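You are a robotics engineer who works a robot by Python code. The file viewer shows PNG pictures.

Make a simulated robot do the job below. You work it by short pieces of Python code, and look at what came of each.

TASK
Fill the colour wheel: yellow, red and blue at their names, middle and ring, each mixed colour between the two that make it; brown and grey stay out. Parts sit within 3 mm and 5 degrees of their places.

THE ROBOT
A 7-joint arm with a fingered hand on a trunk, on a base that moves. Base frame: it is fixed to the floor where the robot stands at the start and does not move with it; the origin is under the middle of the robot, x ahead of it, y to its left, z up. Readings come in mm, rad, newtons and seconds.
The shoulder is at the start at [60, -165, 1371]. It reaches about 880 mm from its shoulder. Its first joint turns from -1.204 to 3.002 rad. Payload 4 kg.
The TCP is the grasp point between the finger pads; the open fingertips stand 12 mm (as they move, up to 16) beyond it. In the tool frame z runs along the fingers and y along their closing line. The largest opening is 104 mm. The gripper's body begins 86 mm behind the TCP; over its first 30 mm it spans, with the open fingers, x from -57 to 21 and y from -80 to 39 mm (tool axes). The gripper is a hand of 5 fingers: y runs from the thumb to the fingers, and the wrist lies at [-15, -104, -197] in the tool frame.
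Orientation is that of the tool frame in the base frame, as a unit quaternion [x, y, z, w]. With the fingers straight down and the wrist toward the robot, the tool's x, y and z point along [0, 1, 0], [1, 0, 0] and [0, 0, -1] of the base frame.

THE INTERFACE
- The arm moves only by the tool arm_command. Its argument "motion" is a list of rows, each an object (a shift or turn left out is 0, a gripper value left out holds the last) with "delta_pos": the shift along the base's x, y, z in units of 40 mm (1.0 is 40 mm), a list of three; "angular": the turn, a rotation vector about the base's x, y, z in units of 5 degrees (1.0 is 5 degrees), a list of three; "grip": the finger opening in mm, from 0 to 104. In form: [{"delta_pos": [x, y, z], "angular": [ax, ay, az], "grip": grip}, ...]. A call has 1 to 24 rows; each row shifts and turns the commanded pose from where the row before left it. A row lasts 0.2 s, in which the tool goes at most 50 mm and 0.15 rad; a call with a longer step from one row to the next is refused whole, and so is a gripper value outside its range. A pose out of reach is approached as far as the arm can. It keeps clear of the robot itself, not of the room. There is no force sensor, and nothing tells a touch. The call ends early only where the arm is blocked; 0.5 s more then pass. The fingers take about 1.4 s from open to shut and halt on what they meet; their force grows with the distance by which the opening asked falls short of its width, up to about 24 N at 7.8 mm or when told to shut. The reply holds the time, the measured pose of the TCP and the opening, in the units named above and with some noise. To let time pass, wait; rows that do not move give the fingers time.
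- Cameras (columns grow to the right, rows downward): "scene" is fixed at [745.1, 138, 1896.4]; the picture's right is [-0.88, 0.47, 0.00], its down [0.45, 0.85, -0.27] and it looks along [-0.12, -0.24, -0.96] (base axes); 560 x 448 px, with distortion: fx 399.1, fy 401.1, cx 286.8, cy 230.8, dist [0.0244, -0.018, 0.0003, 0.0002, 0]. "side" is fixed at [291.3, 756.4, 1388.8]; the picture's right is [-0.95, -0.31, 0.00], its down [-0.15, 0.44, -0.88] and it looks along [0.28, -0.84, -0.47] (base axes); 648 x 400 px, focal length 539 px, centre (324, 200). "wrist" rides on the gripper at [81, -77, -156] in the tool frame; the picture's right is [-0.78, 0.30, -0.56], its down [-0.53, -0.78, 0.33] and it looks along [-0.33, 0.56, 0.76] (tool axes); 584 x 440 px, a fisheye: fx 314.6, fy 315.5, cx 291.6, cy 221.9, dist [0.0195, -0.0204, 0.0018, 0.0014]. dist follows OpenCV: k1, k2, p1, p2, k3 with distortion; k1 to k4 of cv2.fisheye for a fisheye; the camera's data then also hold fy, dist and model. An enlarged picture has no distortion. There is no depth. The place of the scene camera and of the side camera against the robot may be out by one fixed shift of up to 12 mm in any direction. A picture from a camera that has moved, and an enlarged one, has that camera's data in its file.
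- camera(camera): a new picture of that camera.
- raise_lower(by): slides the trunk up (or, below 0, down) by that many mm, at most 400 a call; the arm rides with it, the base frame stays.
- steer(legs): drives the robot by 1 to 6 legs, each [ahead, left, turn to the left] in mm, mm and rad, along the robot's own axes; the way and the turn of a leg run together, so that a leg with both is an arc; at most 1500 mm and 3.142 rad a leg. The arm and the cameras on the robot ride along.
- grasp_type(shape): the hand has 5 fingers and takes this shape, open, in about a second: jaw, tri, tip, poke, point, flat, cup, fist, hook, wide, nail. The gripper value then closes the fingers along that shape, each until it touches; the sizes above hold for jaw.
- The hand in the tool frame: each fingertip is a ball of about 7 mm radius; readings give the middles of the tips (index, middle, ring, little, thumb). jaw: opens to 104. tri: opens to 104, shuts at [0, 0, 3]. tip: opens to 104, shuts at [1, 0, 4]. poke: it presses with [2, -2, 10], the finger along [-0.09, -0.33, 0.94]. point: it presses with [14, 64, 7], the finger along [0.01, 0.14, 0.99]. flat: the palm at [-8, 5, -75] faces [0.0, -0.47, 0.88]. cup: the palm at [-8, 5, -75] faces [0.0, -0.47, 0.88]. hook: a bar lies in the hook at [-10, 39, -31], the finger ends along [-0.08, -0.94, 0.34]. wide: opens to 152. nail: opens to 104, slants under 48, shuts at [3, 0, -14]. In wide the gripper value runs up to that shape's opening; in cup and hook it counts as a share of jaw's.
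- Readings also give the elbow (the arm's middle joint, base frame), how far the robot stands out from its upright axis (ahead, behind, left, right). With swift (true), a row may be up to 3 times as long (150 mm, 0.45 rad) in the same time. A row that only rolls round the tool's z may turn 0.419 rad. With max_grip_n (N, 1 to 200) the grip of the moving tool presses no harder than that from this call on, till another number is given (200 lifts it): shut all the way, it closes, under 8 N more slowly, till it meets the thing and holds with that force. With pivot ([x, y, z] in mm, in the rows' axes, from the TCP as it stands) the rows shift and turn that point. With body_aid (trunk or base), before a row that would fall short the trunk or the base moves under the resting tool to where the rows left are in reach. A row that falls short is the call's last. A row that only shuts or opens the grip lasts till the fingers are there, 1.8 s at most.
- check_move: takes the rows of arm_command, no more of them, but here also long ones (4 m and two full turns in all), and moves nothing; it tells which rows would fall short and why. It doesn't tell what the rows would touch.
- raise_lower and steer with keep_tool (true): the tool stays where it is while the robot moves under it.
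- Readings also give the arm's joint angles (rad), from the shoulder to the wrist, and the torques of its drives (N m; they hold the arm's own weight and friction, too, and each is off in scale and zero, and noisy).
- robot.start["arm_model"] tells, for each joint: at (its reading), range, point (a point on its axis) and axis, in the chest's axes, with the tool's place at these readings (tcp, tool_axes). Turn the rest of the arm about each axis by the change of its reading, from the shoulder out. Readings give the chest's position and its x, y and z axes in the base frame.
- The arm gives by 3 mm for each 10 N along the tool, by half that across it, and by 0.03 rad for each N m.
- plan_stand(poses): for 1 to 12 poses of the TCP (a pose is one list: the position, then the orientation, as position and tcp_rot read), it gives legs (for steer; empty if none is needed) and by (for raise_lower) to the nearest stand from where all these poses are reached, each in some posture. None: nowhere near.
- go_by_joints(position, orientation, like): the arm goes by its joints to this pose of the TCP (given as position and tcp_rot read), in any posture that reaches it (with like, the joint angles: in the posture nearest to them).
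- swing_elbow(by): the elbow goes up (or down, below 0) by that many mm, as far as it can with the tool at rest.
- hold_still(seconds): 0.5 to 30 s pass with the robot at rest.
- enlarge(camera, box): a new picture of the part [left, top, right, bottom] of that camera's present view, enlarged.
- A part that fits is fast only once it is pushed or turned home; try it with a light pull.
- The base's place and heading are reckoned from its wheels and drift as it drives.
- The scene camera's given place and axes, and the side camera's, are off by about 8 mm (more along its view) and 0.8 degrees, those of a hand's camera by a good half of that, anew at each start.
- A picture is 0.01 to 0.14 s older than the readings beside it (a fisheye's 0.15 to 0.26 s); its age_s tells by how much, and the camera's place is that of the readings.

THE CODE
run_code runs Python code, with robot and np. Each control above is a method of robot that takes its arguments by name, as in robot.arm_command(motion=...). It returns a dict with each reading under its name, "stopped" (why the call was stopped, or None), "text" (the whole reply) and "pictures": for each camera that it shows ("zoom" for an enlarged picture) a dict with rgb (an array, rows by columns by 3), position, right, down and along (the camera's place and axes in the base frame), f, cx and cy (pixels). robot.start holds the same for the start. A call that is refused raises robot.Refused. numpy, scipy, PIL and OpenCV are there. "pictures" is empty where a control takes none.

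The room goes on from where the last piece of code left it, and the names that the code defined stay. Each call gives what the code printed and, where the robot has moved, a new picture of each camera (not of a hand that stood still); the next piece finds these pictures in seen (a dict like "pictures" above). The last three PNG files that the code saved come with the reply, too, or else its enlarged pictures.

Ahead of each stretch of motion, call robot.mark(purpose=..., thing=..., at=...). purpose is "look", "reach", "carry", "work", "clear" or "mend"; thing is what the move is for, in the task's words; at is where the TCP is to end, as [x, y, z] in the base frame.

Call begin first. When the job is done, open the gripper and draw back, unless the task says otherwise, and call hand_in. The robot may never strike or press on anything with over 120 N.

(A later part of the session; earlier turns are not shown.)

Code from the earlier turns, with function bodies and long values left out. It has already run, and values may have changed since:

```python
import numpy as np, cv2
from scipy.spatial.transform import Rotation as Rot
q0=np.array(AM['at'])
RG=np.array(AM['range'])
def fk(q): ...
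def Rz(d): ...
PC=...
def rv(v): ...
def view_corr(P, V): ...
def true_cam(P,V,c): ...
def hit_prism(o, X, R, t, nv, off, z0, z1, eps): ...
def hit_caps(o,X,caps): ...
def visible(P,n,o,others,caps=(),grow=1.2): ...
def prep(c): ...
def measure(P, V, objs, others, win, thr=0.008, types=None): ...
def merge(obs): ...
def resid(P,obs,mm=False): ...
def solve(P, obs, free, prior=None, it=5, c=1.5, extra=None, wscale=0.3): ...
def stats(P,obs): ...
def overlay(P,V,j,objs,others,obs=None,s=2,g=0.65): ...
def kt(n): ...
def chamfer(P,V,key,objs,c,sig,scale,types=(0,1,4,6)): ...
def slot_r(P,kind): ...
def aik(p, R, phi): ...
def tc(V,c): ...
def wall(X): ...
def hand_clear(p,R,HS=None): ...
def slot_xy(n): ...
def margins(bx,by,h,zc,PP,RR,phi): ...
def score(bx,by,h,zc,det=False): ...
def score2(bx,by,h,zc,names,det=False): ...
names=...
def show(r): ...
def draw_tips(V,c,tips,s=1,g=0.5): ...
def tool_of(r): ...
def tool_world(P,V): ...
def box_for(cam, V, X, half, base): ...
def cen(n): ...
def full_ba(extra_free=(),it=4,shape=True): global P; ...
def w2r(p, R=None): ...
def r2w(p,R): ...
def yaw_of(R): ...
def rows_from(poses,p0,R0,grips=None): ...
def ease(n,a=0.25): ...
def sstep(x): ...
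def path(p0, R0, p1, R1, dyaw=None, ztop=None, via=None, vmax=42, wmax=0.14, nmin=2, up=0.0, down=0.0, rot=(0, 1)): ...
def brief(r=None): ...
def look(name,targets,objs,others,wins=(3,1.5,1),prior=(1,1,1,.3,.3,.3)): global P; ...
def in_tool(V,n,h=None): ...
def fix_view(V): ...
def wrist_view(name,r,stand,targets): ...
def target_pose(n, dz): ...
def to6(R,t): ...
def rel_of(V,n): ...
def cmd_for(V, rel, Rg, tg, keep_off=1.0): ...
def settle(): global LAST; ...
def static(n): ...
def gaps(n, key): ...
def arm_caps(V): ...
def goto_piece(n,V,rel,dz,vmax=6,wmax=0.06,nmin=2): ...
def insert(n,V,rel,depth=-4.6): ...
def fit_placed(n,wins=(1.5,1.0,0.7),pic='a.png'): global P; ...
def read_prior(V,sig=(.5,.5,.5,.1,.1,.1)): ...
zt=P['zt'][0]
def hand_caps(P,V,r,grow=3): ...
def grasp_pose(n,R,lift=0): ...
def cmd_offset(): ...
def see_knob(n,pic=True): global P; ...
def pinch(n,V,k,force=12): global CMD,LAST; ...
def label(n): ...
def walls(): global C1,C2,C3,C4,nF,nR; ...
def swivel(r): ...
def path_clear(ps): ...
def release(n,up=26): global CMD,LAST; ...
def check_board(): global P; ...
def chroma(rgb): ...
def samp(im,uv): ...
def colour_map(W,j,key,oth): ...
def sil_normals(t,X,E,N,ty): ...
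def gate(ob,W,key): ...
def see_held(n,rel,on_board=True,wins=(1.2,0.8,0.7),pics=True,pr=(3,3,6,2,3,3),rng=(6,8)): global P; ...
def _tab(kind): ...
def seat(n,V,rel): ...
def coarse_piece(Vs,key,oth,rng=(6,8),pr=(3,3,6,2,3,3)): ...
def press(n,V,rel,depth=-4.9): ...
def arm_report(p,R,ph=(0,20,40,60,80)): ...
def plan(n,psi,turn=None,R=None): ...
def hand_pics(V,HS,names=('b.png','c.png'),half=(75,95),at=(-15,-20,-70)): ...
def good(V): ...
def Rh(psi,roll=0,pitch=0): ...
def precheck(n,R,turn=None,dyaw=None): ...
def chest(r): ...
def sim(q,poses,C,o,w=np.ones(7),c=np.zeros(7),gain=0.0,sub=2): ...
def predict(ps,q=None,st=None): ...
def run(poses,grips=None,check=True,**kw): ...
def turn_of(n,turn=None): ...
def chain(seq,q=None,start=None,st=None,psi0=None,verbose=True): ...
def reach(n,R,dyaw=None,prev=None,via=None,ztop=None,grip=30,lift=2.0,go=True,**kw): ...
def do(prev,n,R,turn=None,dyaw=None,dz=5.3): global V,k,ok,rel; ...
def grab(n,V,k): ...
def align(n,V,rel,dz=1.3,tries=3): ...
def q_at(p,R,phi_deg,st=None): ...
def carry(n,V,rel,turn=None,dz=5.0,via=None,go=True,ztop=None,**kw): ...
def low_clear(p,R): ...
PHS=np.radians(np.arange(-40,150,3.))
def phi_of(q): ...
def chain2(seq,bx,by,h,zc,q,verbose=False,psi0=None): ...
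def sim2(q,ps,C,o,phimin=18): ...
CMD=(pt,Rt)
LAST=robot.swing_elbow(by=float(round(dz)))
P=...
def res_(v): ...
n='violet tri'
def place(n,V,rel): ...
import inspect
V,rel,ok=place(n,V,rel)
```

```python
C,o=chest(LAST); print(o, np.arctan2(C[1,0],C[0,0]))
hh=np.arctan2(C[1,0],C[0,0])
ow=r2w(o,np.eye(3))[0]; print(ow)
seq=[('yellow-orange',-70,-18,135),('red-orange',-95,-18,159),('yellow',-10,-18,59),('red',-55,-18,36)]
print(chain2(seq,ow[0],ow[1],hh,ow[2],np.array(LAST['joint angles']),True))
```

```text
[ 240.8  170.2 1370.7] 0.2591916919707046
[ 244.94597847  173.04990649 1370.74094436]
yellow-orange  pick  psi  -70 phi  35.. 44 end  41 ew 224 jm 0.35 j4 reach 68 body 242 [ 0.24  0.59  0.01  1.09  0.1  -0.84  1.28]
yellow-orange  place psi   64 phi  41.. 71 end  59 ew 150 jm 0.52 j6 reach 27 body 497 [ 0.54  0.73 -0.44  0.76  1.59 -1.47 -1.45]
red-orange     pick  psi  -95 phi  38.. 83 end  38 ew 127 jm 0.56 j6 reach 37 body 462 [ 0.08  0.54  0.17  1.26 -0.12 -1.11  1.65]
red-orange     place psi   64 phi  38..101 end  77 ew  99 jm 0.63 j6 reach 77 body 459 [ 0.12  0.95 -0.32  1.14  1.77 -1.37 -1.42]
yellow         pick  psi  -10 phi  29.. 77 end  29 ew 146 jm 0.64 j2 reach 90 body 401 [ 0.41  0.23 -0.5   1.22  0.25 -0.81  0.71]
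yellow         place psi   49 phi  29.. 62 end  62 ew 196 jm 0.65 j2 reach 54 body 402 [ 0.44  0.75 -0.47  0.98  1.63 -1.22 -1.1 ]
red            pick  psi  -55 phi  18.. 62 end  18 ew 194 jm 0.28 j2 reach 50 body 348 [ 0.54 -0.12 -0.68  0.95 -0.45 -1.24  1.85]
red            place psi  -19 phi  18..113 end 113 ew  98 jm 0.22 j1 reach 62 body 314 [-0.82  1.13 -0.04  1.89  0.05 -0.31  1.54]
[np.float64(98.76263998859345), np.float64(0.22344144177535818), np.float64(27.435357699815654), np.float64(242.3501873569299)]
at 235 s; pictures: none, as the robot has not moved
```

```python
release('violet tri'); n='yellow-orange'
V,k=reach(n,Rh(-70),prev='violet tri')
print(k)
```

```text
predicted {'elbow_wall': 223, 'end_wall': 241, 'elbow_zmin': 1093, 'jm': np.float64(0.32), 'j': 4, 'hand': np.float64(38.4), 'q': array([ 0.08,  0.74,  0.16,  1.07,  0.11, -1.1 ,  1.24]), 'elbow': array([ 443., -181., 1125.])}
t 240.0 pos [ 791.3 -347.6  851.2] err [-0.3  1.2 -0.9] [-0.04  0.06 -0.21] yaw -70.3 grip 30.2 q [ 0.06  0.73  0.18  1.1   0.09 -1.12  1.25] elbow [433.0, -184.3, 1121.9] chest z 1370.4
rows 11 swivel (50, 586)
board moved [ 0.08  0.02 -0.02] [0.05 0.06 0.04]
placed violet tri {('side', 'pc'): (61, 0.083), ('scene', 'pc'): (26, 0.031)} {'dxy': array([-0.3 , -0.29]), 'dyaw': np.float64(-0.1), 'h': np.float64(-4.01), 'hmin': np.float64(-4.04), 'hmax': np.float64(-3.97), 'tilt': array([0.02, 0.11]), 'gap': np.float64(0.17)} [0.15 0.35 0.26 0.22 0.29 0.44]
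w98 {('w98', 'board'): (7, 0.079), ('w98', 'pc'): (64, 0.042)} {('w98', 'pc'): (59, 0.04)} vs reading [ 1.39 -0.38 -0.17 -0.02  0.06 -0.02] sd [0.11 0.2  0.32 0.2  0.17 0.19]
  knob in tool [-1.05  0.73  3.41]
[-1.04624357  0.72668643  3.41406219]
at 240 s; pictures: scene, wrist, side, b.png, a.png
```

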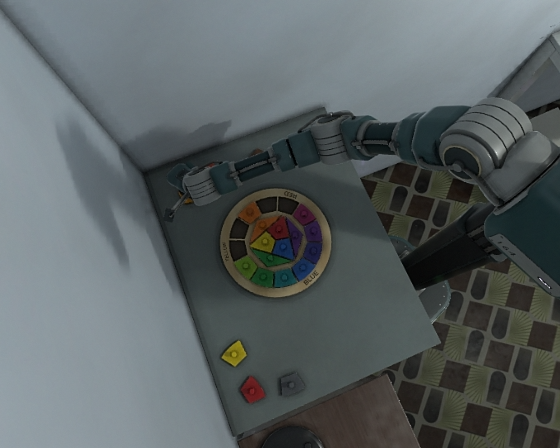

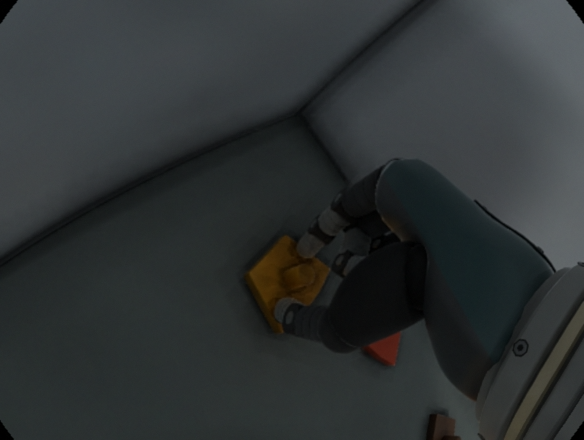

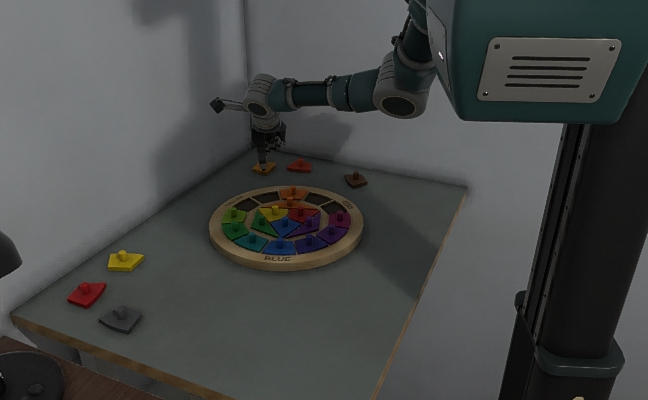

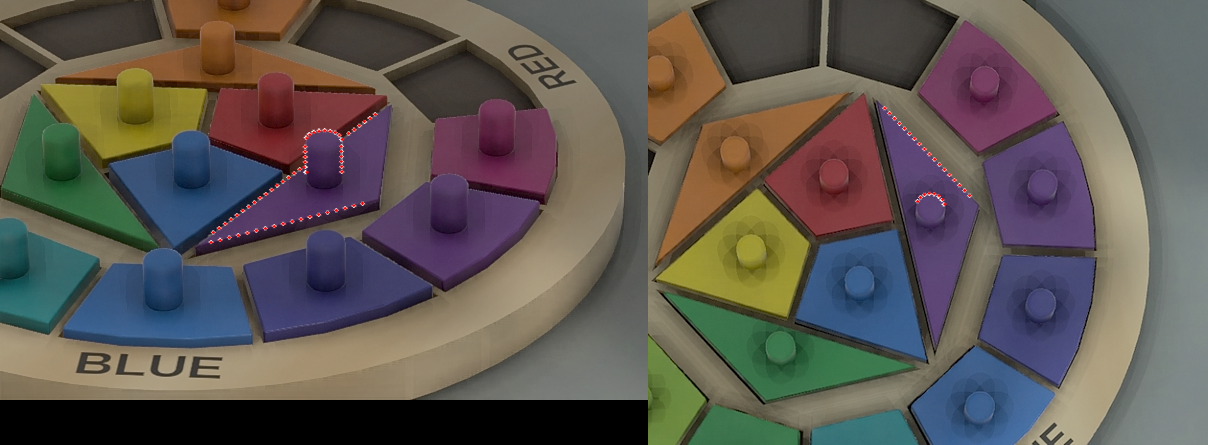

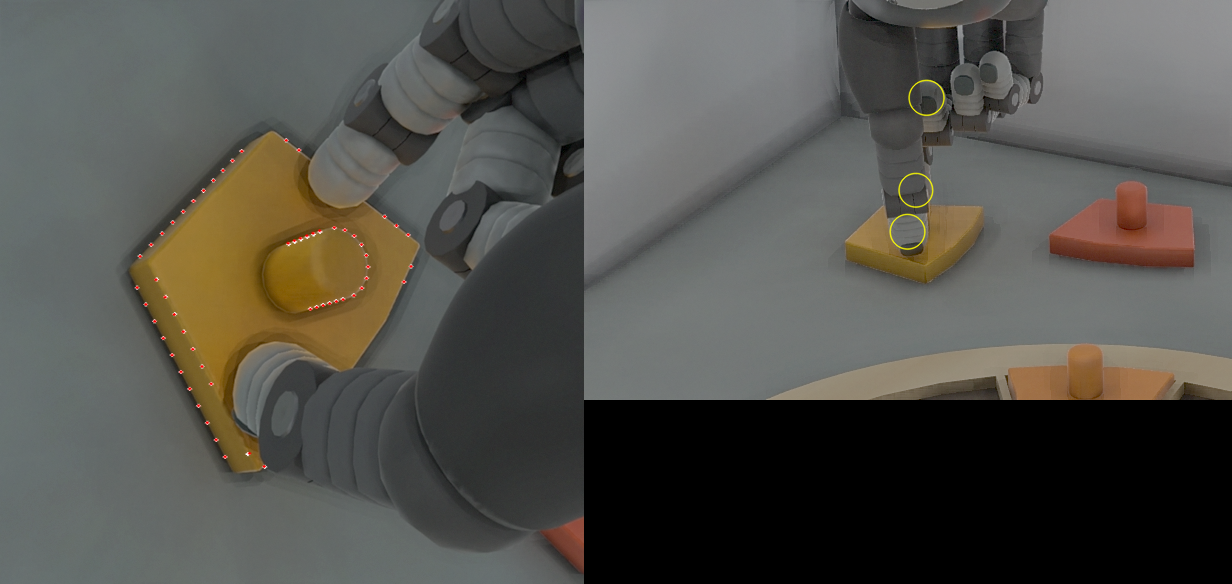

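```python
V,rel=grab(n,V,k)
ps=carry(n,V,rel,turn=135,dz=5.6,go=False); print(len(ps),predict(ps))
```

```text
t 242.5 pos [ 789.2 -349.7  851.5] err [-1.2 -0.  -0.5] [-0.15  0.04 -0.21] yaw -70.3 grip 8.5 q [ 0.06  0.73  0.18  1.1   0.09 -1.12  1.25] elbow [433.0, -184.3, 1121.9] chest z 1370.4
[1.9, 7.2, 3.4] [0.3, -14.6, 3.0]
w99 {('w99', 'board'): (8, 0.096), ('w99', 'pc'): (10, 0.061)} vs reading [ 0.95 -0.27 -0.98 -0.05 -0.02 -0.09]
  held q 0.57 {('w99', 'pc'): (26, 0.055), ('side', 'pc'): (66, 0.098), ('scene', 'pc'): (6, 0.418)} sd [0.21 0.19 0.35 0.19 0.3  0.35] fine-coarse [ 1.36 -1.3  -0.19 -0.77 -0.25 -0.5 ]
  slip [-0.51  2.43 -0.39] [-0.13  0.1   0.12]
  knob [ 2.28 -0.71  3.49] turned [   0.16    0.43 -360.2 ]
20 {'elbow_wall': 127, 'end_wall': 157, 'elbow_zmin': 1124, 'jm': np.float64(0.5), 'j': 1, 'hand': np.float64(39.5), 'q': array([-0.29,  1.04,  0.03,  1.3 ,  1.83, -1.  , -1.47]), 'elbow': array([ 394., -261., 1201.])}
at 243 s; pictures: scene, wrist, side, 1101_zoom.png, 1102_zoom.png, 1103_zoom.png
```

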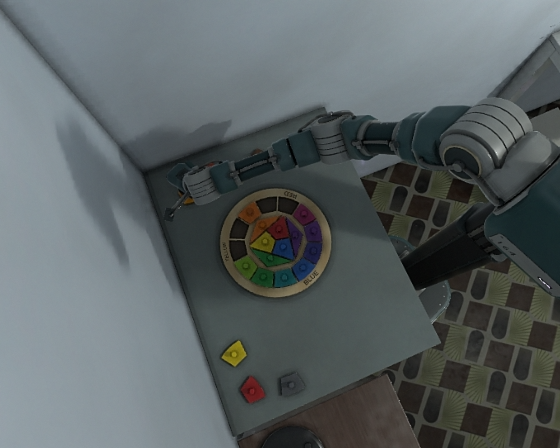

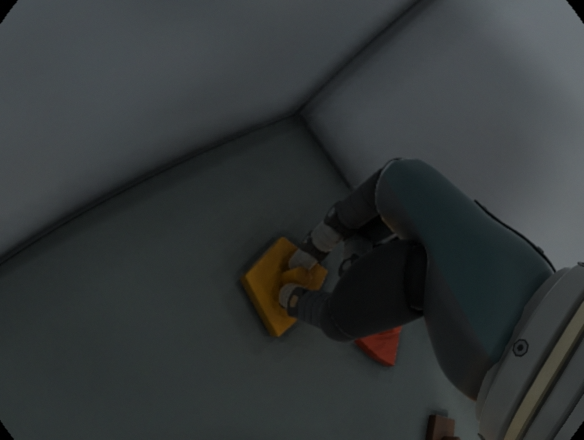

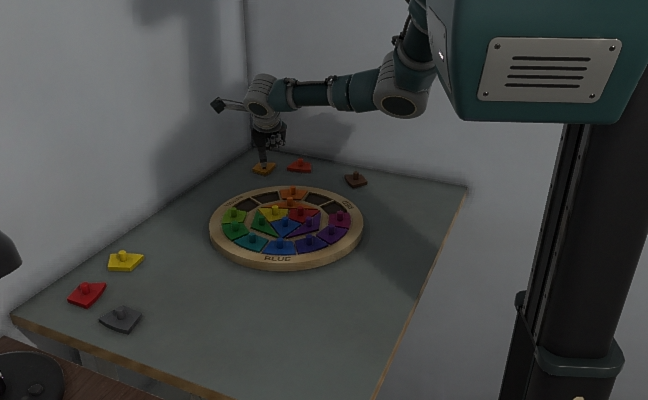

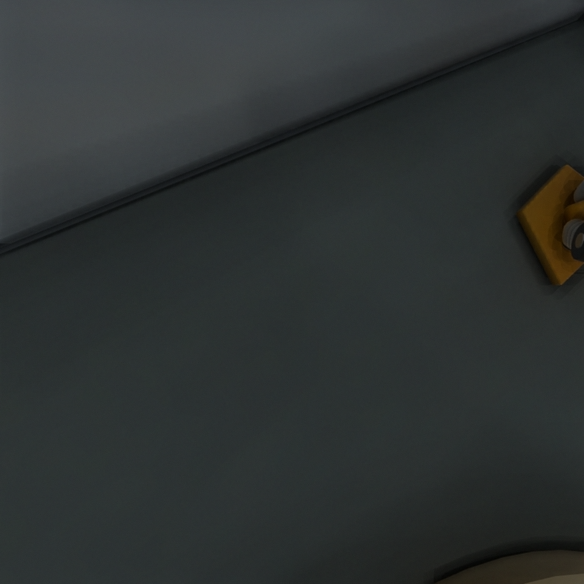

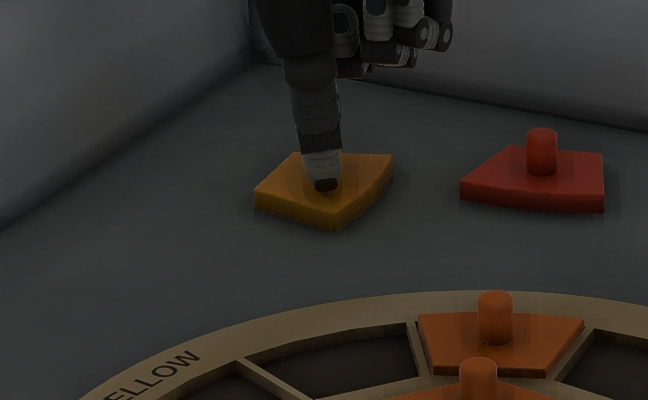

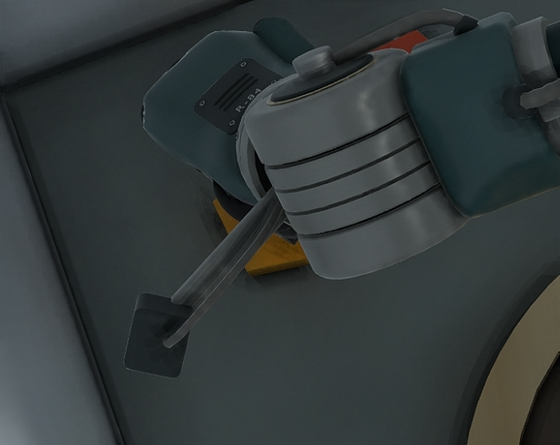

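```python
V,rel=carry(n,V,rel,turn=135,dz=5.8); print(swivel(LAST),V['q'],V['res'])
```

```text
predicted {'elbow_wall': 127, 'end_wall': 157, 'elbow_zmin': 1124, 'jm': np.float64(0.5), 'j': 1, 'hand': np.float64(39.5), 'q': array([-0.29,  1.04,  0.03,  1.3 ,  1.83, -1.  , -1.47]), 'elbow': array([ 394., -261., 1201.])}
t 248.2 pos [ 713.3 -185.9  874.1] err [-0.5 -2.4 -0.4] [ 0.21 -0.04 -0.1 ] yaw 64.3 grip 7.0 q [-0.3   1.05  0.04  1.31  1.84 -0.99 -1.47] elbow [386.6, -262.3, 1203.2] chest z 1370.5
20 rows [0.9, 9.8, 4.2] [1.3, -13.6, 3.3]
w100 {('w100', 'board'): (185, 0.143), ('w100', 'pc'): (688, 0.154)} vs reading [-0.06 -0.06  0.61  0.03 -0.16 -0.08]
  held q 0.59 {('w100', 'pc'): (45, 0.072), ('side', 'pc'): (48, 0.149), ('scene', 'pc'): (22, 0.036)} sd [0.12 0.1  0.29 0.13 0.42 0.31] fine-coarse [ 0.05 -0.52  0.17  0.37  0.32  0.59]
  slip [-2.24 -1.33  1.12] [ 2.25 -0.51  4.73]
   {'dxy': array([ 0.96, -4.5 ]), 'dyaw': np.float64(-4.92), 'h': np.float64(4.14), 'hmin': np.float64(3.09), 'hmax': np.float64(5.37), 'tilt': array([-1.97,  0.4 ]), 'gap': np.float64(-4.96)}
(86, 551) 0.5917176815858194 0.08419364014150688
at 248 s; pictures: scene, wrist, side, a.png
```

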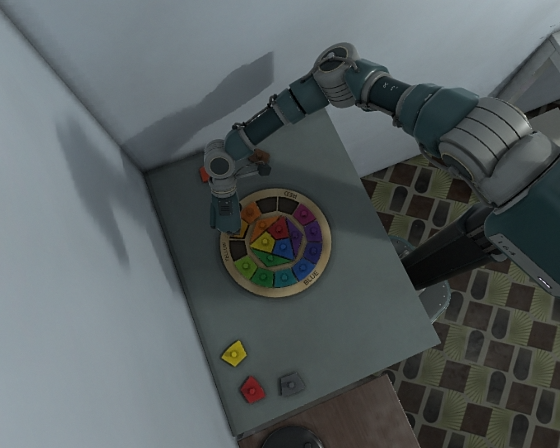

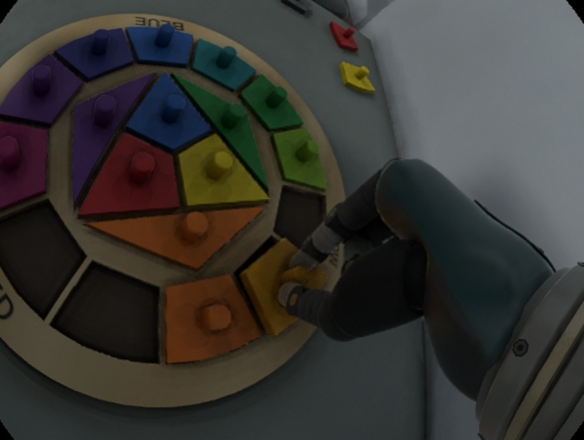

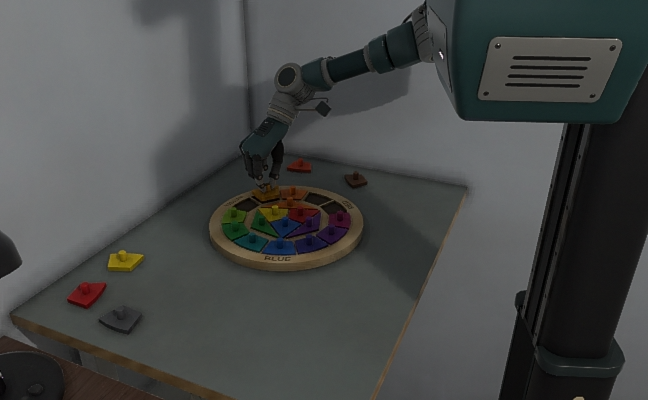

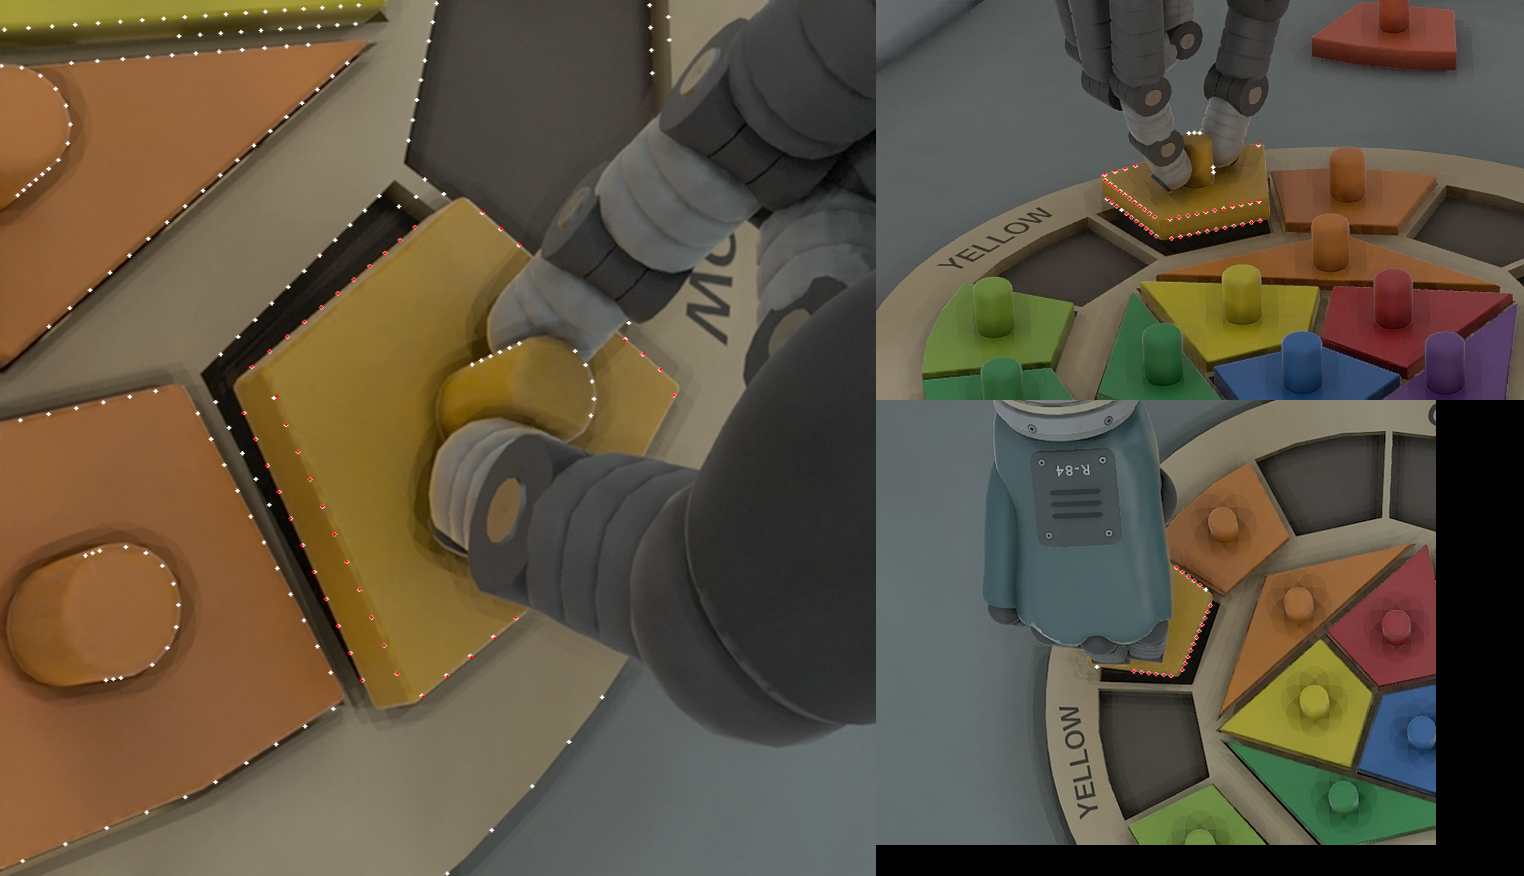

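```python
def goto_piece(n,V,rel,dz,vmax=6,wmax=0.06,nmin=2):
    Rg,tg=target_pose(n,dz); p1,R1=cmd_for(V,rel,Rg,tg); g=gaps(n,n+'#h')
    ps=path(CMD[0],CMD[1],p1,R1,vmax=vmax,wmax=wmax,nmin=nmin)
    if g['gap']<-2 and p1[2]<CMD[0][2]-1:
        # sideways first, then down
        m=len(ps); z0=CMD[0][2]
        ps=[(np.r_[p[:2],z0+(p1[2]-z0)*0.15*(i+1)/m],R) for i,(p,R) in enumerate(ps)]+[(p1,R1)]
    run(ps,check=False)
V,rel,ok=place(n,V,rel); print(ok)
```

```text
w101 {('w101', 'board'): (183, 0.141), ('w101', 'pc'): (698, 0.15)} vs reading [-0.92  0.33  0.38 -0.08 -0.14  0.02]
  held q 0.55 {('w101', 'pc'): (42, 0.084), ('side', 'pc'): (59, 0.09), ('scene', 'pc'): (29, 0.154)} sd [0.1  0.09 0.27 0.11 0.33 0.26] fine-coarse [ 0.24 -0.53  0.69  0.45  0.33  0.15]
  slip [-0.7   0.02 -0.17] [ 0.21 -0.44 -2.37]
   {'dxy': array([-0.01,  0.05]), 'dyaw': np.float64(2.33), 'h': np.float64(0.92), 'hmin': np.float64(0.66), 'hmax': np.float64(1.16), 'tilt': array([-0.45, -0.44]), 'gap': np.float64(-0.38)}
w102 {('w102', 'board'): (171, 0.172), ('w102', 'pc'): (716, 0.154)} vs reading [ 0.32  0.3  -0.09 -0.   -0.13 -0.1 ]
  held q 0.51 {('w102', 'pc'): (44, 0.069), ('side', 'pc'): (50, 0.174), ('scene', 'pc'): (25, 0.042)} sd [0.1  0.09 0.26 0.12 0.36 0.29] fine-coarse [ 0.09 -0.62  0.13  0.36  0.72 -0.38]
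  slip [ 0.09 -0.11 -0.05] [ 0.35 -0.11 -0.1 ]
   {'dxy': array([-0.57, -0.34]), 'dyaw': np.float64(0.09), 'h': np.float64(1.3), 'hmin': np.float64(1.03), 'hmax': np.float64(1.63), 'tilt': array([-0.51,  0.19]), 'gap': np.float64(-0.01)}
t 252.4 pos [ 712.2 -182.7  866.1] err [-1.1 -2.9 -0.1] [ 0.07  0.16 -0.02] yaw 66.9 grip 6.8 q [-0.24  1.01  0.02  1.23  1.87 -1.07 -1.57] elbow [390.6, -256.7, 1188.5] chest z 1370.5
w103 {('w103', 'board'): (183, 0.159), ('w103', 'pc'): (714, 0.159)} vs reading [-0.18  0.12  0.11 -0.07 -0.19 -0.09]
  held q 1.00 {('w103', 'pc'): (23, 0.037), ('side', 'pc'): (39, 0.08), ('scene', 'pc'): (15, 0.127)} sd [0.14 0.13 0.31 0.13 0.36 0.28] fine-coarse [-0.07 -0.06  0.29  0.1   0.17  0.31]
  slip [ 0.04 -0.08 -0.1 ] [-0.03  0.36 -0.27]
   {'dxy': array([ 0.22, -0.5 ]), 'dyaw': np.float64(0.38), 'h': np.float64(-4.11), 'hmin': np.float64(-4.29), 'hmax': np.float64(-3.93), 'tilt': array([0.15, 0.33]), 'gap': np.float64(-0.05)}
seated True
True
at 252 s; pictures: scene, wrist, side, a.png
```

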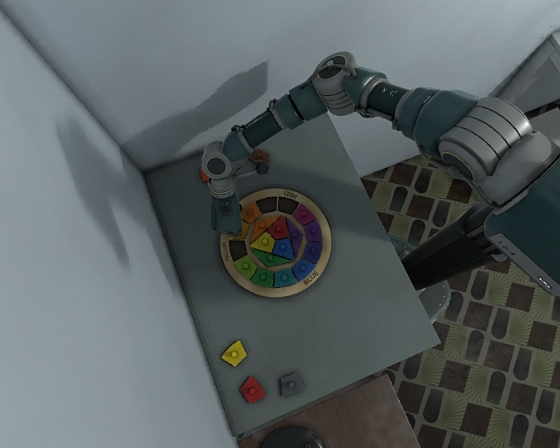

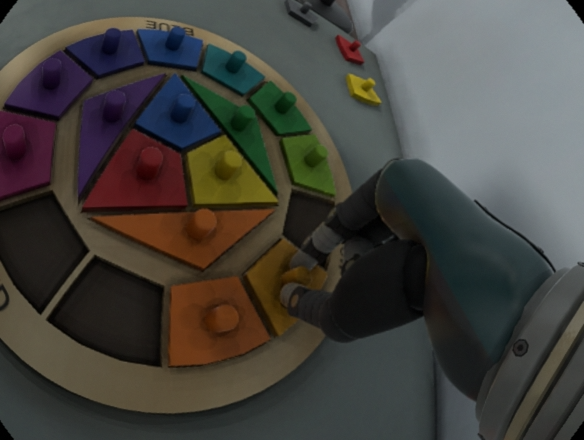

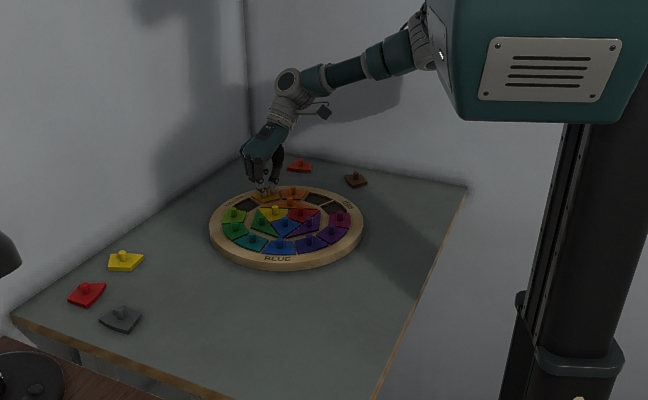

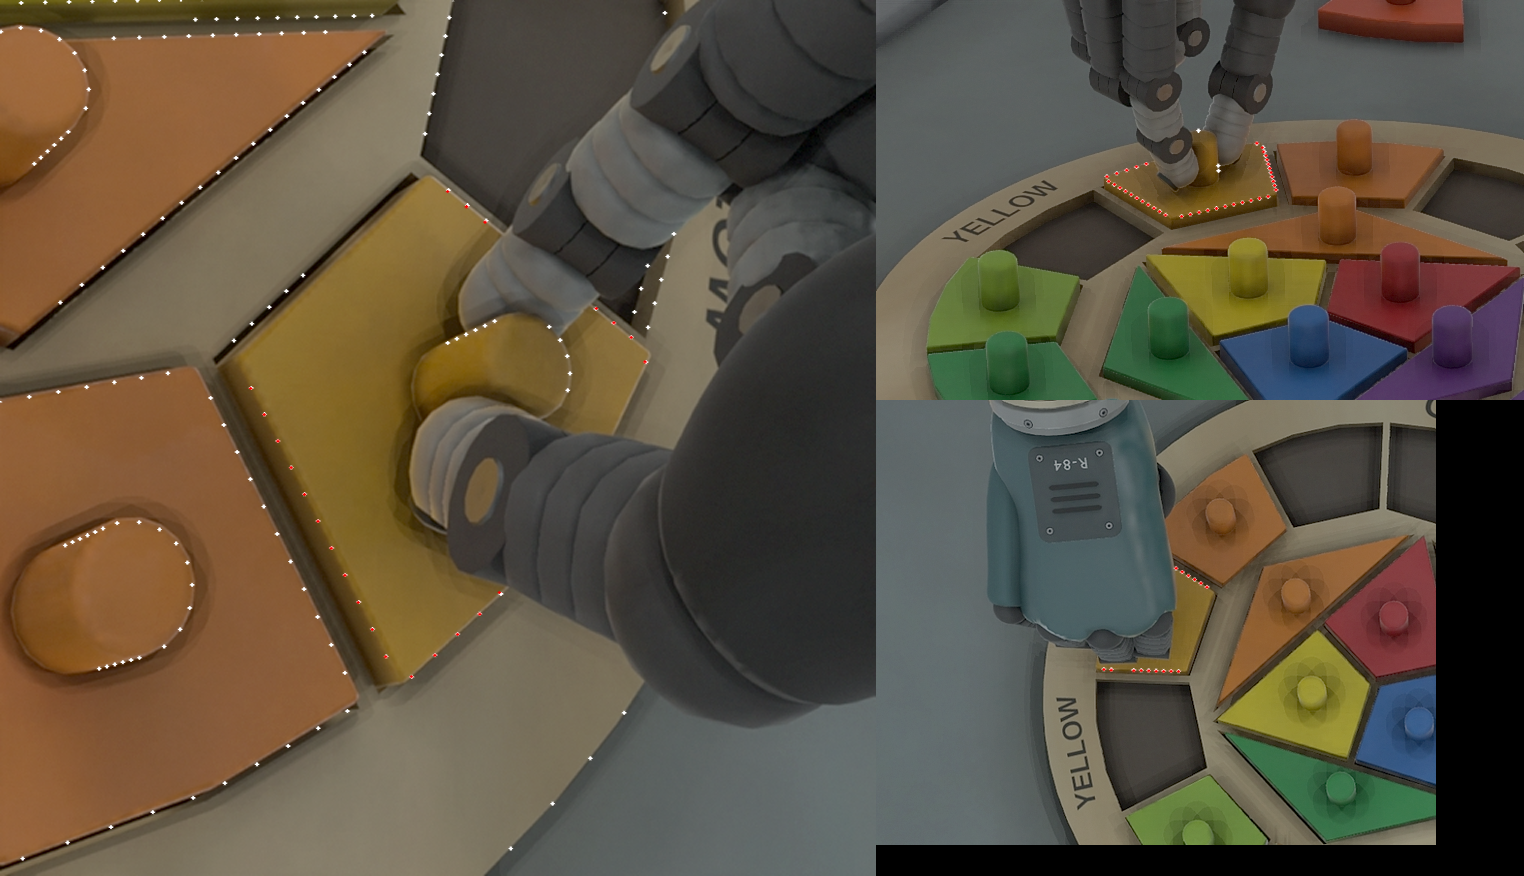

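```python
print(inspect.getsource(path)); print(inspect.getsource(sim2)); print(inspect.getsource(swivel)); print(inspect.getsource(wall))
q0=np.array(LAST['joint angles']); print(swivel(LAST))
for psi in (-85,-95,-105,-115):
    print(psi); chain2([('red-orange',psi,-18,159)],ow[0],ow[1],hh,ow[2],q0,True)
```

```text
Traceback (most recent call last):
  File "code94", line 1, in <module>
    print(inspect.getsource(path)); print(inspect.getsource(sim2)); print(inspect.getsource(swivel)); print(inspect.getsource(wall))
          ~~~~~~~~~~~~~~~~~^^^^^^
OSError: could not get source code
at 252 s; pictures: none, as the robot has not moved
```

```python
q0=np.array(LAST['joint angles']); print(swivel(LAST))
for psi in (-85,-95,-105,-115):
    print(psi); chain2([('red-orange',psi,-18,159)],ow[0],ow[1],hh,ow[2],q0,True)
```

```text
(82, 565)
-85
red-orange     pick  psi  -85 phi  35.. 71 end  35 ew 290 jm 0.05 j4 reach 101 body 303 [ 0.51  0.79  0.27  0.09  0.84 -0.5  -0.65]
red-orange     place psi   74 phi  38..110 end  95 ew 207 jm -0.15 j4 reach 68 body 423 [ 0.4   1.32 -0.45 -0.11  2.44 -1.38 -3.04]
-95
red-orange     pick  psi  -95 phi  29.. 71 end  29 ew 290 jm 0.03 j4 reach 97 body 302 [ 0.57  0.75  0.29  0.07  0.64 -0.54 -0.44]
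red-orange     place psi   64 phi  32..110 end  98 ew 211 jm -0.09 j4 reach 77 body 412 [ 0.32  1.3  -0.36 -0.05  2.46 -1.31 -2.91]
-105
red-orange     pick  psi -105 phi  23.. 68 end  23 ew 290 jm -0.01 j4 reach 89 body 298 [ 0.63  0.73  0.3   0.02  0.46 -0.59 -0.22]
red-orange     place psi   54 phi  26..113 end 104 ew 215 jm -0.02 j4 reach 89 body 400 [ 0.25  1.28 -0.28  0.02  2.47 -1.23 -2.78]
-115
red-orange     pick  psi -115 phi  20.. 68 end  20 ew 291 jm -0.08 j4 reach 78 body 295 [ 0.69  0.72  0.31 -0.05  0.3  -0.66 -0.01]
red-orange     place psi   44 phi  20..113 end 107 ew 221 jm -0.00 j4 reach 91 body 387 [ 0.18  1.25 -0.2   0.09  2.46 -1.15 -2.65]
at 252 s; pictures: none, as the robot has not moved
```

```python
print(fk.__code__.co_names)
import types
used={}
for nm,fn in list(globals().items()):
    if isinstance(fn,types.FunctionType) and fn.__globals__ is globals():
        def names(c):
            import dis
            s={i.argval for i in dis.get_instructions(c) if i.opname=='LOAD_GLOBAL'}
            for k_ in c.co_consts:
                if isinstance(k_,types.CodeType): s|=names(k_)
            return s
        for x in names(fn.__code__): used.setdefault(x,[]).append(nm)
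for x in ['q0','C','o','ow','hh','seq','psi','ps','m','f','nm','fn','x','used','names']:
    print(x,used.get(x))
am_=robot.start['arm_model']; print(am_.keys() if isinstance(am_,dict) else type(am_)); print(str(am_)[:900])
```

```text
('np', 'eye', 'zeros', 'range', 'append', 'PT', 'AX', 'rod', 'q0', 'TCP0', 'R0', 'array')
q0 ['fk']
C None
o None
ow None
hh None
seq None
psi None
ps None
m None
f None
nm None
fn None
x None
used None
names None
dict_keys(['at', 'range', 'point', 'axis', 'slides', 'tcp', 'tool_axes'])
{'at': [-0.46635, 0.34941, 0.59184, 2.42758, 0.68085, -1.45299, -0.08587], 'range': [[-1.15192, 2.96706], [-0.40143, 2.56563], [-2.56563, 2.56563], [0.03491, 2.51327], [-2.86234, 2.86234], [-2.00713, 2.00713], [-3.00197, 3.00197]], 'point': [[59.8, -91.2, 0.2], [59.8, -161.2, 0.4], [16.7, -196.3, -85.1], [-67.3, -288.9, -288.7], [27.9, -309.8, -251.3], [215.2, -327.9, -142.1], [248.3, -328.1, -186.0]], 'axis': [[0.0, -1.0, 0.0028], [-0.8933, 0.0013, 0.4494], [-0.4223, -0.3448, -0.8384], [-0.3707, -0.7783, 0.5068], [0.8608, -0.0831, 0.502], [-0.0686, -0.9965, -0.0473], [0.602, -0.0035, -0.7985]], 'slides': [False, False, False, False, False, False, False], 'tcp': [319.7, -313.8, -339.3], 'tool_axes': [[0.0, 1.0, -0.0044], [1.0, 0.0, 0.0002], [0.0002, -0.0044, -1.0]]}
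at 252 s; pictures: none, as the robot has not moved
```

```python
q0=np.array(robot.start['arm_model']['at'])
qn_=np.array(LAST['joint angles']); C,o=chest(LAST)
print(C@fk(qn_)[0]+o, LAST['position'], fk(qn_)[2][3]@C.T+o, LAST['elbow'], swivel(LAST))
for psi in (-85,-95,-105,-115):
    print(psi); chain2([('red-orange',psi,-18,159)],ow[0],ow[1],hh,ow[2],qn_,True)
```

```text
[ 712.52799237 -179.23591106  866.87867253] [712.2, -182.7, 866.1] [ 393.60210702 -256.24528045 1189.32409235] [390.6, -256.7, 1188.5] (82, 565)
-85
red-orange     pick  psi  -85 phi  44.. 98 end  44 ew 102 jm 0.69 j1 reach 101 body 468 [ 0.02  0.59  0.16  1.28 -0.01 -0.99  1.52]
red-orange     place psi   74 phi  44.. 98 end  74 ew 103 jm 0.51 j6 reach 68 body 469 [ 0.22  0.93 -0.38  1.08  1.71 -1.48 -1.54]
-95
red-orange     pick  psi  -95 phi  38.. 98 end  38 ew 101 jm 0.66 j1 reach 97 body 464 [ 0.08  0.53  0.18  1.26 -0.13 -1.11  1.64]
red-orange     place psi   64 phi  38.. 98 end  77 ew 101 jm 0.63 j6 reach 77 body 458 [ 0.12  0.95 -0.31  1.14  1.77 -1.37 -1.41]
-105
red-orange     pick  psi -105 phi  32..101 end  32 ew  98 jm 0.64 j1 reach 89 body 457 [ 0.15  0.48  0.2   1.22 -0.24 -1.22  1.77]
red-orange     place psi   54 phi  32..101 end  80 ew  97 jm 0.64 j1 reach 89 body 448 [ 0.01  0.98 -0.25  1.21  1.82 -1.24 -1.29]
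-115
red-orange     pick  psi -115 phi  26..101 end  26 ew  98 jm 0.62 j1 reach 78 body 452 [ 0.23  0.44  0.21  1.15 -0.33 -1.31  1.88]
red-orange     place psi   44 phi  26..104 end  83 ew  95 jm 0.60 j1 reach 91 body 436 [-0.1   1.01 -0.2   1.28  1.86 -1.09 -1.17]
at 252 s; pictures: none, as the robot has not moved
```

```python
m_='red-orange'
pA,RA=CMD[0]+[0,0,26],CMD[1]
def trial(psi_,roll_=-18,via1=None,via2=None,rot1=(0,1),rot2=(0,1),zt1=68,zt2=76):
    Rp=Rh(psi_,roll_); pg,Rg=grasp_pose(m_,Rp,2.0)
    a=path(pA,RA,pg,Rg,dyaw=psi_-yaw_of(RA),ztop=zt+zt1,via=via1,up=0,down=0.12,rot=rot1)
    r1=predict([(pA,RA)]+a)
    pl,Rl=w2r(target_pose(m_,17)[1],Rz(159.2)@Rp)
    b=path(pg,Rg,pl,Rl,dyaw=159.2,ztop=zt+zt2,via=via2,up=0.1,down=0.1,rot=rot2)
    r2=predict(b,q=r1['q'])
    print(psi_,roll_,via1,via2,rot1,rot2,'|',len(a),r1['elbow_wall'],r1['jm'],r1['hand'],'|',len(b),r2['elbow_wall'],r2['end_wall'],r2['jm'],r2['hand'])
print(target_pose(m_,17)[1])
trial(-95); trial(-85); trial(-75)
trial(-85,rot1=(0,0.75),rot2=(0.25,1))
trial(-85,rot1=(0.25,1),rot2=(0,0.75))
```

```text
[ 613.19922727 -207.12371547  864.98129815]
-95 -18 None None (0, 1) (0, 1) | 23 114 0.18 29.8 | 23 112 148 -0.0 23.1
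-85 -18 None None (0, 1) (0, 1) | 21 113 0.16 24.4 | 23 114 153 0.05 12.9
-75 -18 None None (0, 1) (0, 1) | 20 112 0.13 17.2 | 23 110 159 0.02 2.7
-85 -18 None None (0, 0.75) (0.25, 1) | 23 116 0.24 24.4 | 24 109 150 -0.08 24.4
-85 -18 None None (0.25, 1) (0, 0.75) | 23 113 -0.85 24.4 | 24 108 150 -0.81 -14.9
at 252 s; pictures: none, as the robot has not moved
```

```python
Rp=Rh(-95,-18); pg,Rg=grasp_pose(m_,Rp,2.0)
a=path(pA,RA,pg,Rg,dyaw=-95-yaw_of(RA),ztop=zt+68,up=0,down=0.12)
qs=sim(LAST['joint angles'],[(pA,RA)]+a,C,o)
for (p_,R_),q_ in zip([(pA,RA)]+a,qs): print(p_.round(),round(yaw_of(R_)),q_.round(2),round(phi_of(q_)[0]))
print(RG.T)
```

```text
[ 713. -180.  892.] 67 [-0.3   1.06  0.07  1.3   1.89 -1.07 -1.52] 83
[ 713. -183.  894.] 64 [-0.33  1.06  0.09  1.32  1.9  -1.04 -1.48] 86
[ 713. -191.  895.] 58 [-0.39  1.06  0.13  1.34  1.9  -0.98 -1.4 ] 86
[ 713. -201.  897.] 50 [-0.46  1.06  0.19  1.36  1.9  -0.9  -1.29] 89
[ 713. -210.  897.] 42 [-0.53  1.06  0.23  1.39  1.89 -0.81 -1.17] 89
[ 712. -220.  898.] 34 [-0.59  1.06  0.27  1.41  1.87 -0.73 -1.04] 92
[ 712. -230.  898.] 27 [-0.65  1.07  0.29  1.44  1.85 -0.64 -0.89] 92
[ 712. -240.  898.] 19 [-0.71  1.08  0.31  1.46  1.81 -0.54 -0.73] 95
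[ 712. -250.  898.] 11 [-0.78  1.11  0.31  1.48  1.75 -0.44 -0.53] 101
[ 711. -260.  898.] 3 [-0.86  1.17  0.31  1.51  1.66 -0.32 -0.27] 107
[ 711. -270.  898.] -5 [-0.97  1.24  0.3   1.53  1.42 -0.19  0.17] 116
[ 711. -280.  898.] -13 [-0.89  1.13  0.34  1.54  1.1  -0.31  0.48] 104
[ 710. -289.  898.] -21 [-0.81  1.01  0.4   1.56  0.92 -0.44  0.62] 95
[ 710. -299.  898.] -29 [-0.74  0.92  0.44  1.57  0.77 -0.54  0.75] 86
[ 710. -309.  898.] -37 [-0.68  0.85  0.48  1.58  0.65 -0.64  0.87] 80
[ 710. -319.  898.] -45 [-0.63  0.78  0.51  1.59  0.54 -0.73  0.98] 74
[ 709. -329.  898.] -52 [-0.57  0.73  0.53  1.59  0.44 -0.81  1.08] 68
[ 709. -339.  898.] -60 [-0.51  0.68  0.55  1.58  0.35 -0.89  1.18] 62
[ 709. -349.  898.] -68 [-0.46  0.65  0.56  1.57  0.26 -0.97  1.28] 59
[ 709. -359.  898.] -76 [-0.4   0.62  0.57  1.56  0.17 -1.05  1.37] 53
[ 708. -368.  897.] -84 [-0.34  0.59  0.58  1.53  0.09 -1.11  1.47] 50
[ 708. -378.  891.] -92 [-0.28  0.57  0.58  1.48  0.01 -1.17  1.56] 44
[ 708. -382.  866.] -95 [-0.23  0.55  0.56  1.4  -0.05 -1.13  1.62] 44
[ 708. -382.  853.] -95 [-0.22  0.54  0.55  1.35 -0.06 -1.09  1.64] 44
[[-1.15192 -0.40143 -2.56563  0.03491 -2.86234 -2.00713 -3.00197]
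 [ 2.96706  2.56563  2.56563  2.51327  2.86234  2.00713  3.00197]]
at 252 s; pictures: none, as the robot has not moved
```

```python
def lean(ps,th,s0=0.0,s1=0.92):
    N=len(ps); out=[]
    for i,(p,R) in enumerate(ps):
        s=np.clip(((i+1)/N-s0)/(s1-s0),0,1)
        out.append((p,R@Rot.from_euler('x',th*np.sin(np.pi*s)**1.5 if 0<s<1 else 0,degrees=True).as_matrix()))
    return out
def maxturn(ps,R):
    Rs=[R]+[x[1] for x in ps]; return max(np.linalg.norm(Rot.from_matrix(b_@a_.T).as_rotvec()) for a_,b_ in zip(Rs,Rs[1:]))
for th_ in (-20,-12,0,12,20):
    Rp=Rh(-95,-18); pg,Rg=grasp_pose(m_,Rp,2.0)
    a=lean(path(pA,RA,pg,Rg,dyaw=-95-yaw_of(RA),ztop=zt+72,up=0,down=0.12),th_)
    r1=predict([(pA,RA)]+a)
    pl,Rl=w2r(target_pose(m_,17)[1],Rz(159.2)@Rp)
    b=lean(path(pg,Rg,pl,Rl,dyaw=159.2,ztop=zt+80,up=0.1,down=0.1),th_,0.08,0.92)
    r2=predict(b,q=r1['q'])
    print(th_,len(a),round(maxturn(a,RA),3),r1,'\n   ',len(b),round(maxturn(b,Rg),3),r2)
print(used.get('a'),used.get('b'),used.get('Rg'),used.get('pg'),used.get('pl'),used.get('Rl'),used.get('Rp'),used.get('r1'),used.get('r2'),used.get('qs'),used.get('pA'),used.get('RA'),used.get('lean'),used.get('trial'))
```

```text
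-20 23 0.149 {'elbow_wall': 114, 'end_wall': 143, 'elbow_zmin': 1179, 'jm': np.float64(-0.73), 'j': 5, 'hand': np.float64(29.8), 'q': array([-0.39,  1.14, -0.16,  1.35,  3.51,  0.99, -0.77]), 'elbow': array([ 390., -275., 1227.])} 
    23 0.164 {'elbow_wall': 110, 'end_wall': 149, 'elbow_zmin': 1176, 'jm': np.float64(-0.73), 'j': 5, 'hand': np.float64(11.2), 'q': array([-0.46,  1.02,  0.15,  1.21,  1.93, -1.28, -1.49]), 'elbow': array([ 364., -266., 1204.])}
-12 23 0.143 {'elbow_wall': 112, 'end_wall': 185, 'elbow_zmin': 1205, 'jm': np.float64(-0.91), 'j': 5, 'hand': np.float64(29.8), 'q': array([-1.69,  1.9 ,  0.37,  1.35,  3.78,  0.66,  0.01]), 'elbow': array([ 540., -248., 1337.])} 
    23 0.153 {'elbow_wall': 107, 'end_wall': 139, 'elbow_zmin': 1228, 'jm': np.float64(-0.91), 'j': 5, 'hand': np.float64(15.8), 'q': array([-0.48,  1.12,  0.02,  1.21,  2.09, -1.19, -1.53]), 'elbow': array([ 377., -277., 1228.])}
0 23 0.139 {'elbow_wall': 113, 'end_wall': 253, 'elbow_zmin': 1088, 'jm': np.float64(0.17), 'j': 1, 'hand': np.float64(29.8), 'q': array([-0.22,  0.55,  0.54,  1.35, -0.06, -1.09,  1.64]), 'elbow': array([ 350., -160., 1088.])} 
    23 0.14 {'elbow_wall': 112, 'end_wall': 148, 'elbow_zmin': 1090, 'jm': np.float64(-0.01), 'j': 1, 'hand': np.float64(23.1), 'q': array([-0.46,  1.03,  0.14,  1.21,  1.95, -1.27, -1.49]), 'elbow': array([ 365., -268., 1207.])}
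12 23 0.148 {'elbow_wall': 115, 'end_wall': 195, 'elbow_zmin': 1138, 'jm': np.float64(0.25), 'j': 1, 'hand': np.float64(29.8), 'q': array([-0.35,  0.77,  0.29,  1.35,  0.12, -1.08,  1.94]), 'elbow': array([ 347., -219., 1138.])} 
    23 0.153 {'elbow_wall': 107, 'end_wall': 146, 'elbow_zmin': 1144, 'jm': np.float64(-0.07), 'j': 1, 'hand': np.float64(29.5), 'q': array([-0.47,  1.05,  0.12,  1.21,  1.98, -1.25, -1.5 ]), 'elbow': array([ 367., -270., 1211.])}
20 23 0.157 {'elbow_wall': 115, 'end_wall': 172, 'elbow_zmin': 1168, 'jm': np.float64(0.22), 'j': 1, 'hand': np.float64(29.8), 'q': array([-0.39,  0.89,  0.16,  1.35,  0.21, -1.06,  2.09]), 'elbow': array([ 356., -243., 1168.])} 
    23 0.164 {'elbow_wall': 108, 'end_wall': 144, 'elbow_zmin': 1175, 'jm': np.float64(-0.15), 'j': 1, 'hand': np.float64(23.1), 'q': array([-0.47,  1.07,  0.09,  1.21,  2.01, -1.23, -1.51]), 'elbow': array([ 369., -272., 1216.])}
None None None None None None None None None None None None None None
at 252 s; pictures: none, as the robot has not moved
```

```python
a_,qq_,d_=phi_of(qn_)
def fine(seq,q,verbose=True):
    p,R=pA,RA
    for nn,psi_,roll_,turn_ in seq:
        Rp=Rh(psi_,roll_); pg,Rg=grasp_pose(nn,Rp,2.0)
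        a=[(p,R)]+path(p,R,pg,Rg,dyaw=psi_-(yaw_of(R)),ztop=zt+68,up=0,down=0.12)
        pl,Rl=w2r(target_pose(nn,17)[1],Rz(turn_)@Rp)
        b=path(pg,Rg,pl,Rl,dyaw=turn_,ztop=zt+76,up=0.1,down=0.1)
        for nm_,pp in(('pick',a),('place',b)):
            s=sim2(q,pp,C,o); q=s[-1][0]; Q=np.array([x[0] for x in s]); E=np.array([r2w(fk(x)[2][3]@C.T+o,np.eye(3))[0] for x in Q]); jm=np.minimum(Q-RG[:,0],RG[:,1]-Q)
            print('  %-11s %-5s rows %d phi %3d..%3d end %3d ew %3d jm %.2f j%d  |j6|min %.2f hand %.0f'%(nn,nm_,len(pp),min(x[1] for x in s),max(x[1] for x in s),s[-1][1],wall(E).min(),jm.min(),jm.min(0).argmin()+1,np.abs(Q[:,5]).min(),path_clear(pp)))
        p,R=pl+[0,0,20],Rl
    return q
seq=[('red-orange',-95,-18,159.2),('yellow',-10,-18,59.3),('red',-55,-18,35.6)]
for ph_ in (82,60,45):
    qx=qq_[np.argmin(np.abs(np.degrees(PHS)-ph_))]; print(ph_,qx.round(2),(fk(qx)[2][3]@C.T+o).round()); fine(seq,qx)
```

```text
82 [-0.24  1.01  0.01  1.23  1.87 -1.06 -1.57] [ 394. -257. 1191.]
  red-orange  pick  rows 24 phi  44..116 end  44 ew 113 jm 0.17 j1  |j6|min 0.18 hand 30
  red-orange  place rows 23 phi  44..113 end  92 ew 112 jm 0.01 j1  |j6|min 0.21 hand 23
  yellow      pick  rows 13 phi  35.. 92 end  35 ew 139 jm 0.60 j1  |j6|min 0.64 hand 24
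  yellow      place rows 11 phi  35.. 77 end  77 ew 175 jm 0.84 j2  |j6|min 0.73 hand 24
  red         pick  rows 17 phi  18.. 80 end  18 ew 172 jm 0.48 j2  |j6|min 0.62 hand 47
  red         place rows 15 phi  18..119 end 116 ew 125 jm -0.12 j1  |j6|min 0.22 hand 47
60 [-0.18  0.78  0.31  1.23  1.52 -1.31 -1.53] [ 383. -214. 1133.]
  red-orange  pick  rows 24 phi  18.. 59 end  18 ew 195 jm 0.67 j6  |j6|min 0.90 hand 30
  red-orange  place rows 23 phi  18.. 74 end  74 ew 165 jm 0.50 j1  |j6|min 0.79 hand 23
  yellow      pick  rows 13 phi  18.. 74 end  18 ew 168 jm 0.54 j6  |j6|min 0.89 hand 24
  yellow      place rows 11 phi  18.. 59 end  59 ew 210 jm 0.64 j2  |j6|min 0.93 hand 24
  red         pick  rows 17 phi  18.. 59 end  18 ew 212 jm 0.48 j2  |j6|min 0.94 hand 47
  red         place rows 15 phi  18..119 end 116 ew 125 jm -0.12 j1  |j6|min 0.22 hand 47
45 [-0.1   0.65  0.48  1.23  1.31 -1.46 -1.56] [ 388. -180. 1104.]
  red-orange  pick  rows 24 phi  18.. 44 end  18 ew 234 jm 0.51 j6  |j6|min 1.04 hand 30
  red-orange  place rows 23 phi  18.. 74 end  74 ew 165 jm 0.50 j1  |j6|min 0.79 hand 23
  yellow      pick  rows 13 phi  18.. 74 end  18 ew 168 jm 0.54 j6  |j6|min 0.89 hand 24
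  yellow      place rows 11 phi  18.. 59 end  59 ew 210 jm 0.64 j2  |j6|min 0.93 hand 24
  red         pick  rows 17 phi  18.. 59 end  18 ew 212 jm 0.48 j2  |j6|min 0.94 hand 47
  red         place rows 15 phi  18..119 end 116 ew 125 jm -0.12 j1  |j6|min 0.22 hand 47
at 252 s; pictures: none, as the robot has not moved
```

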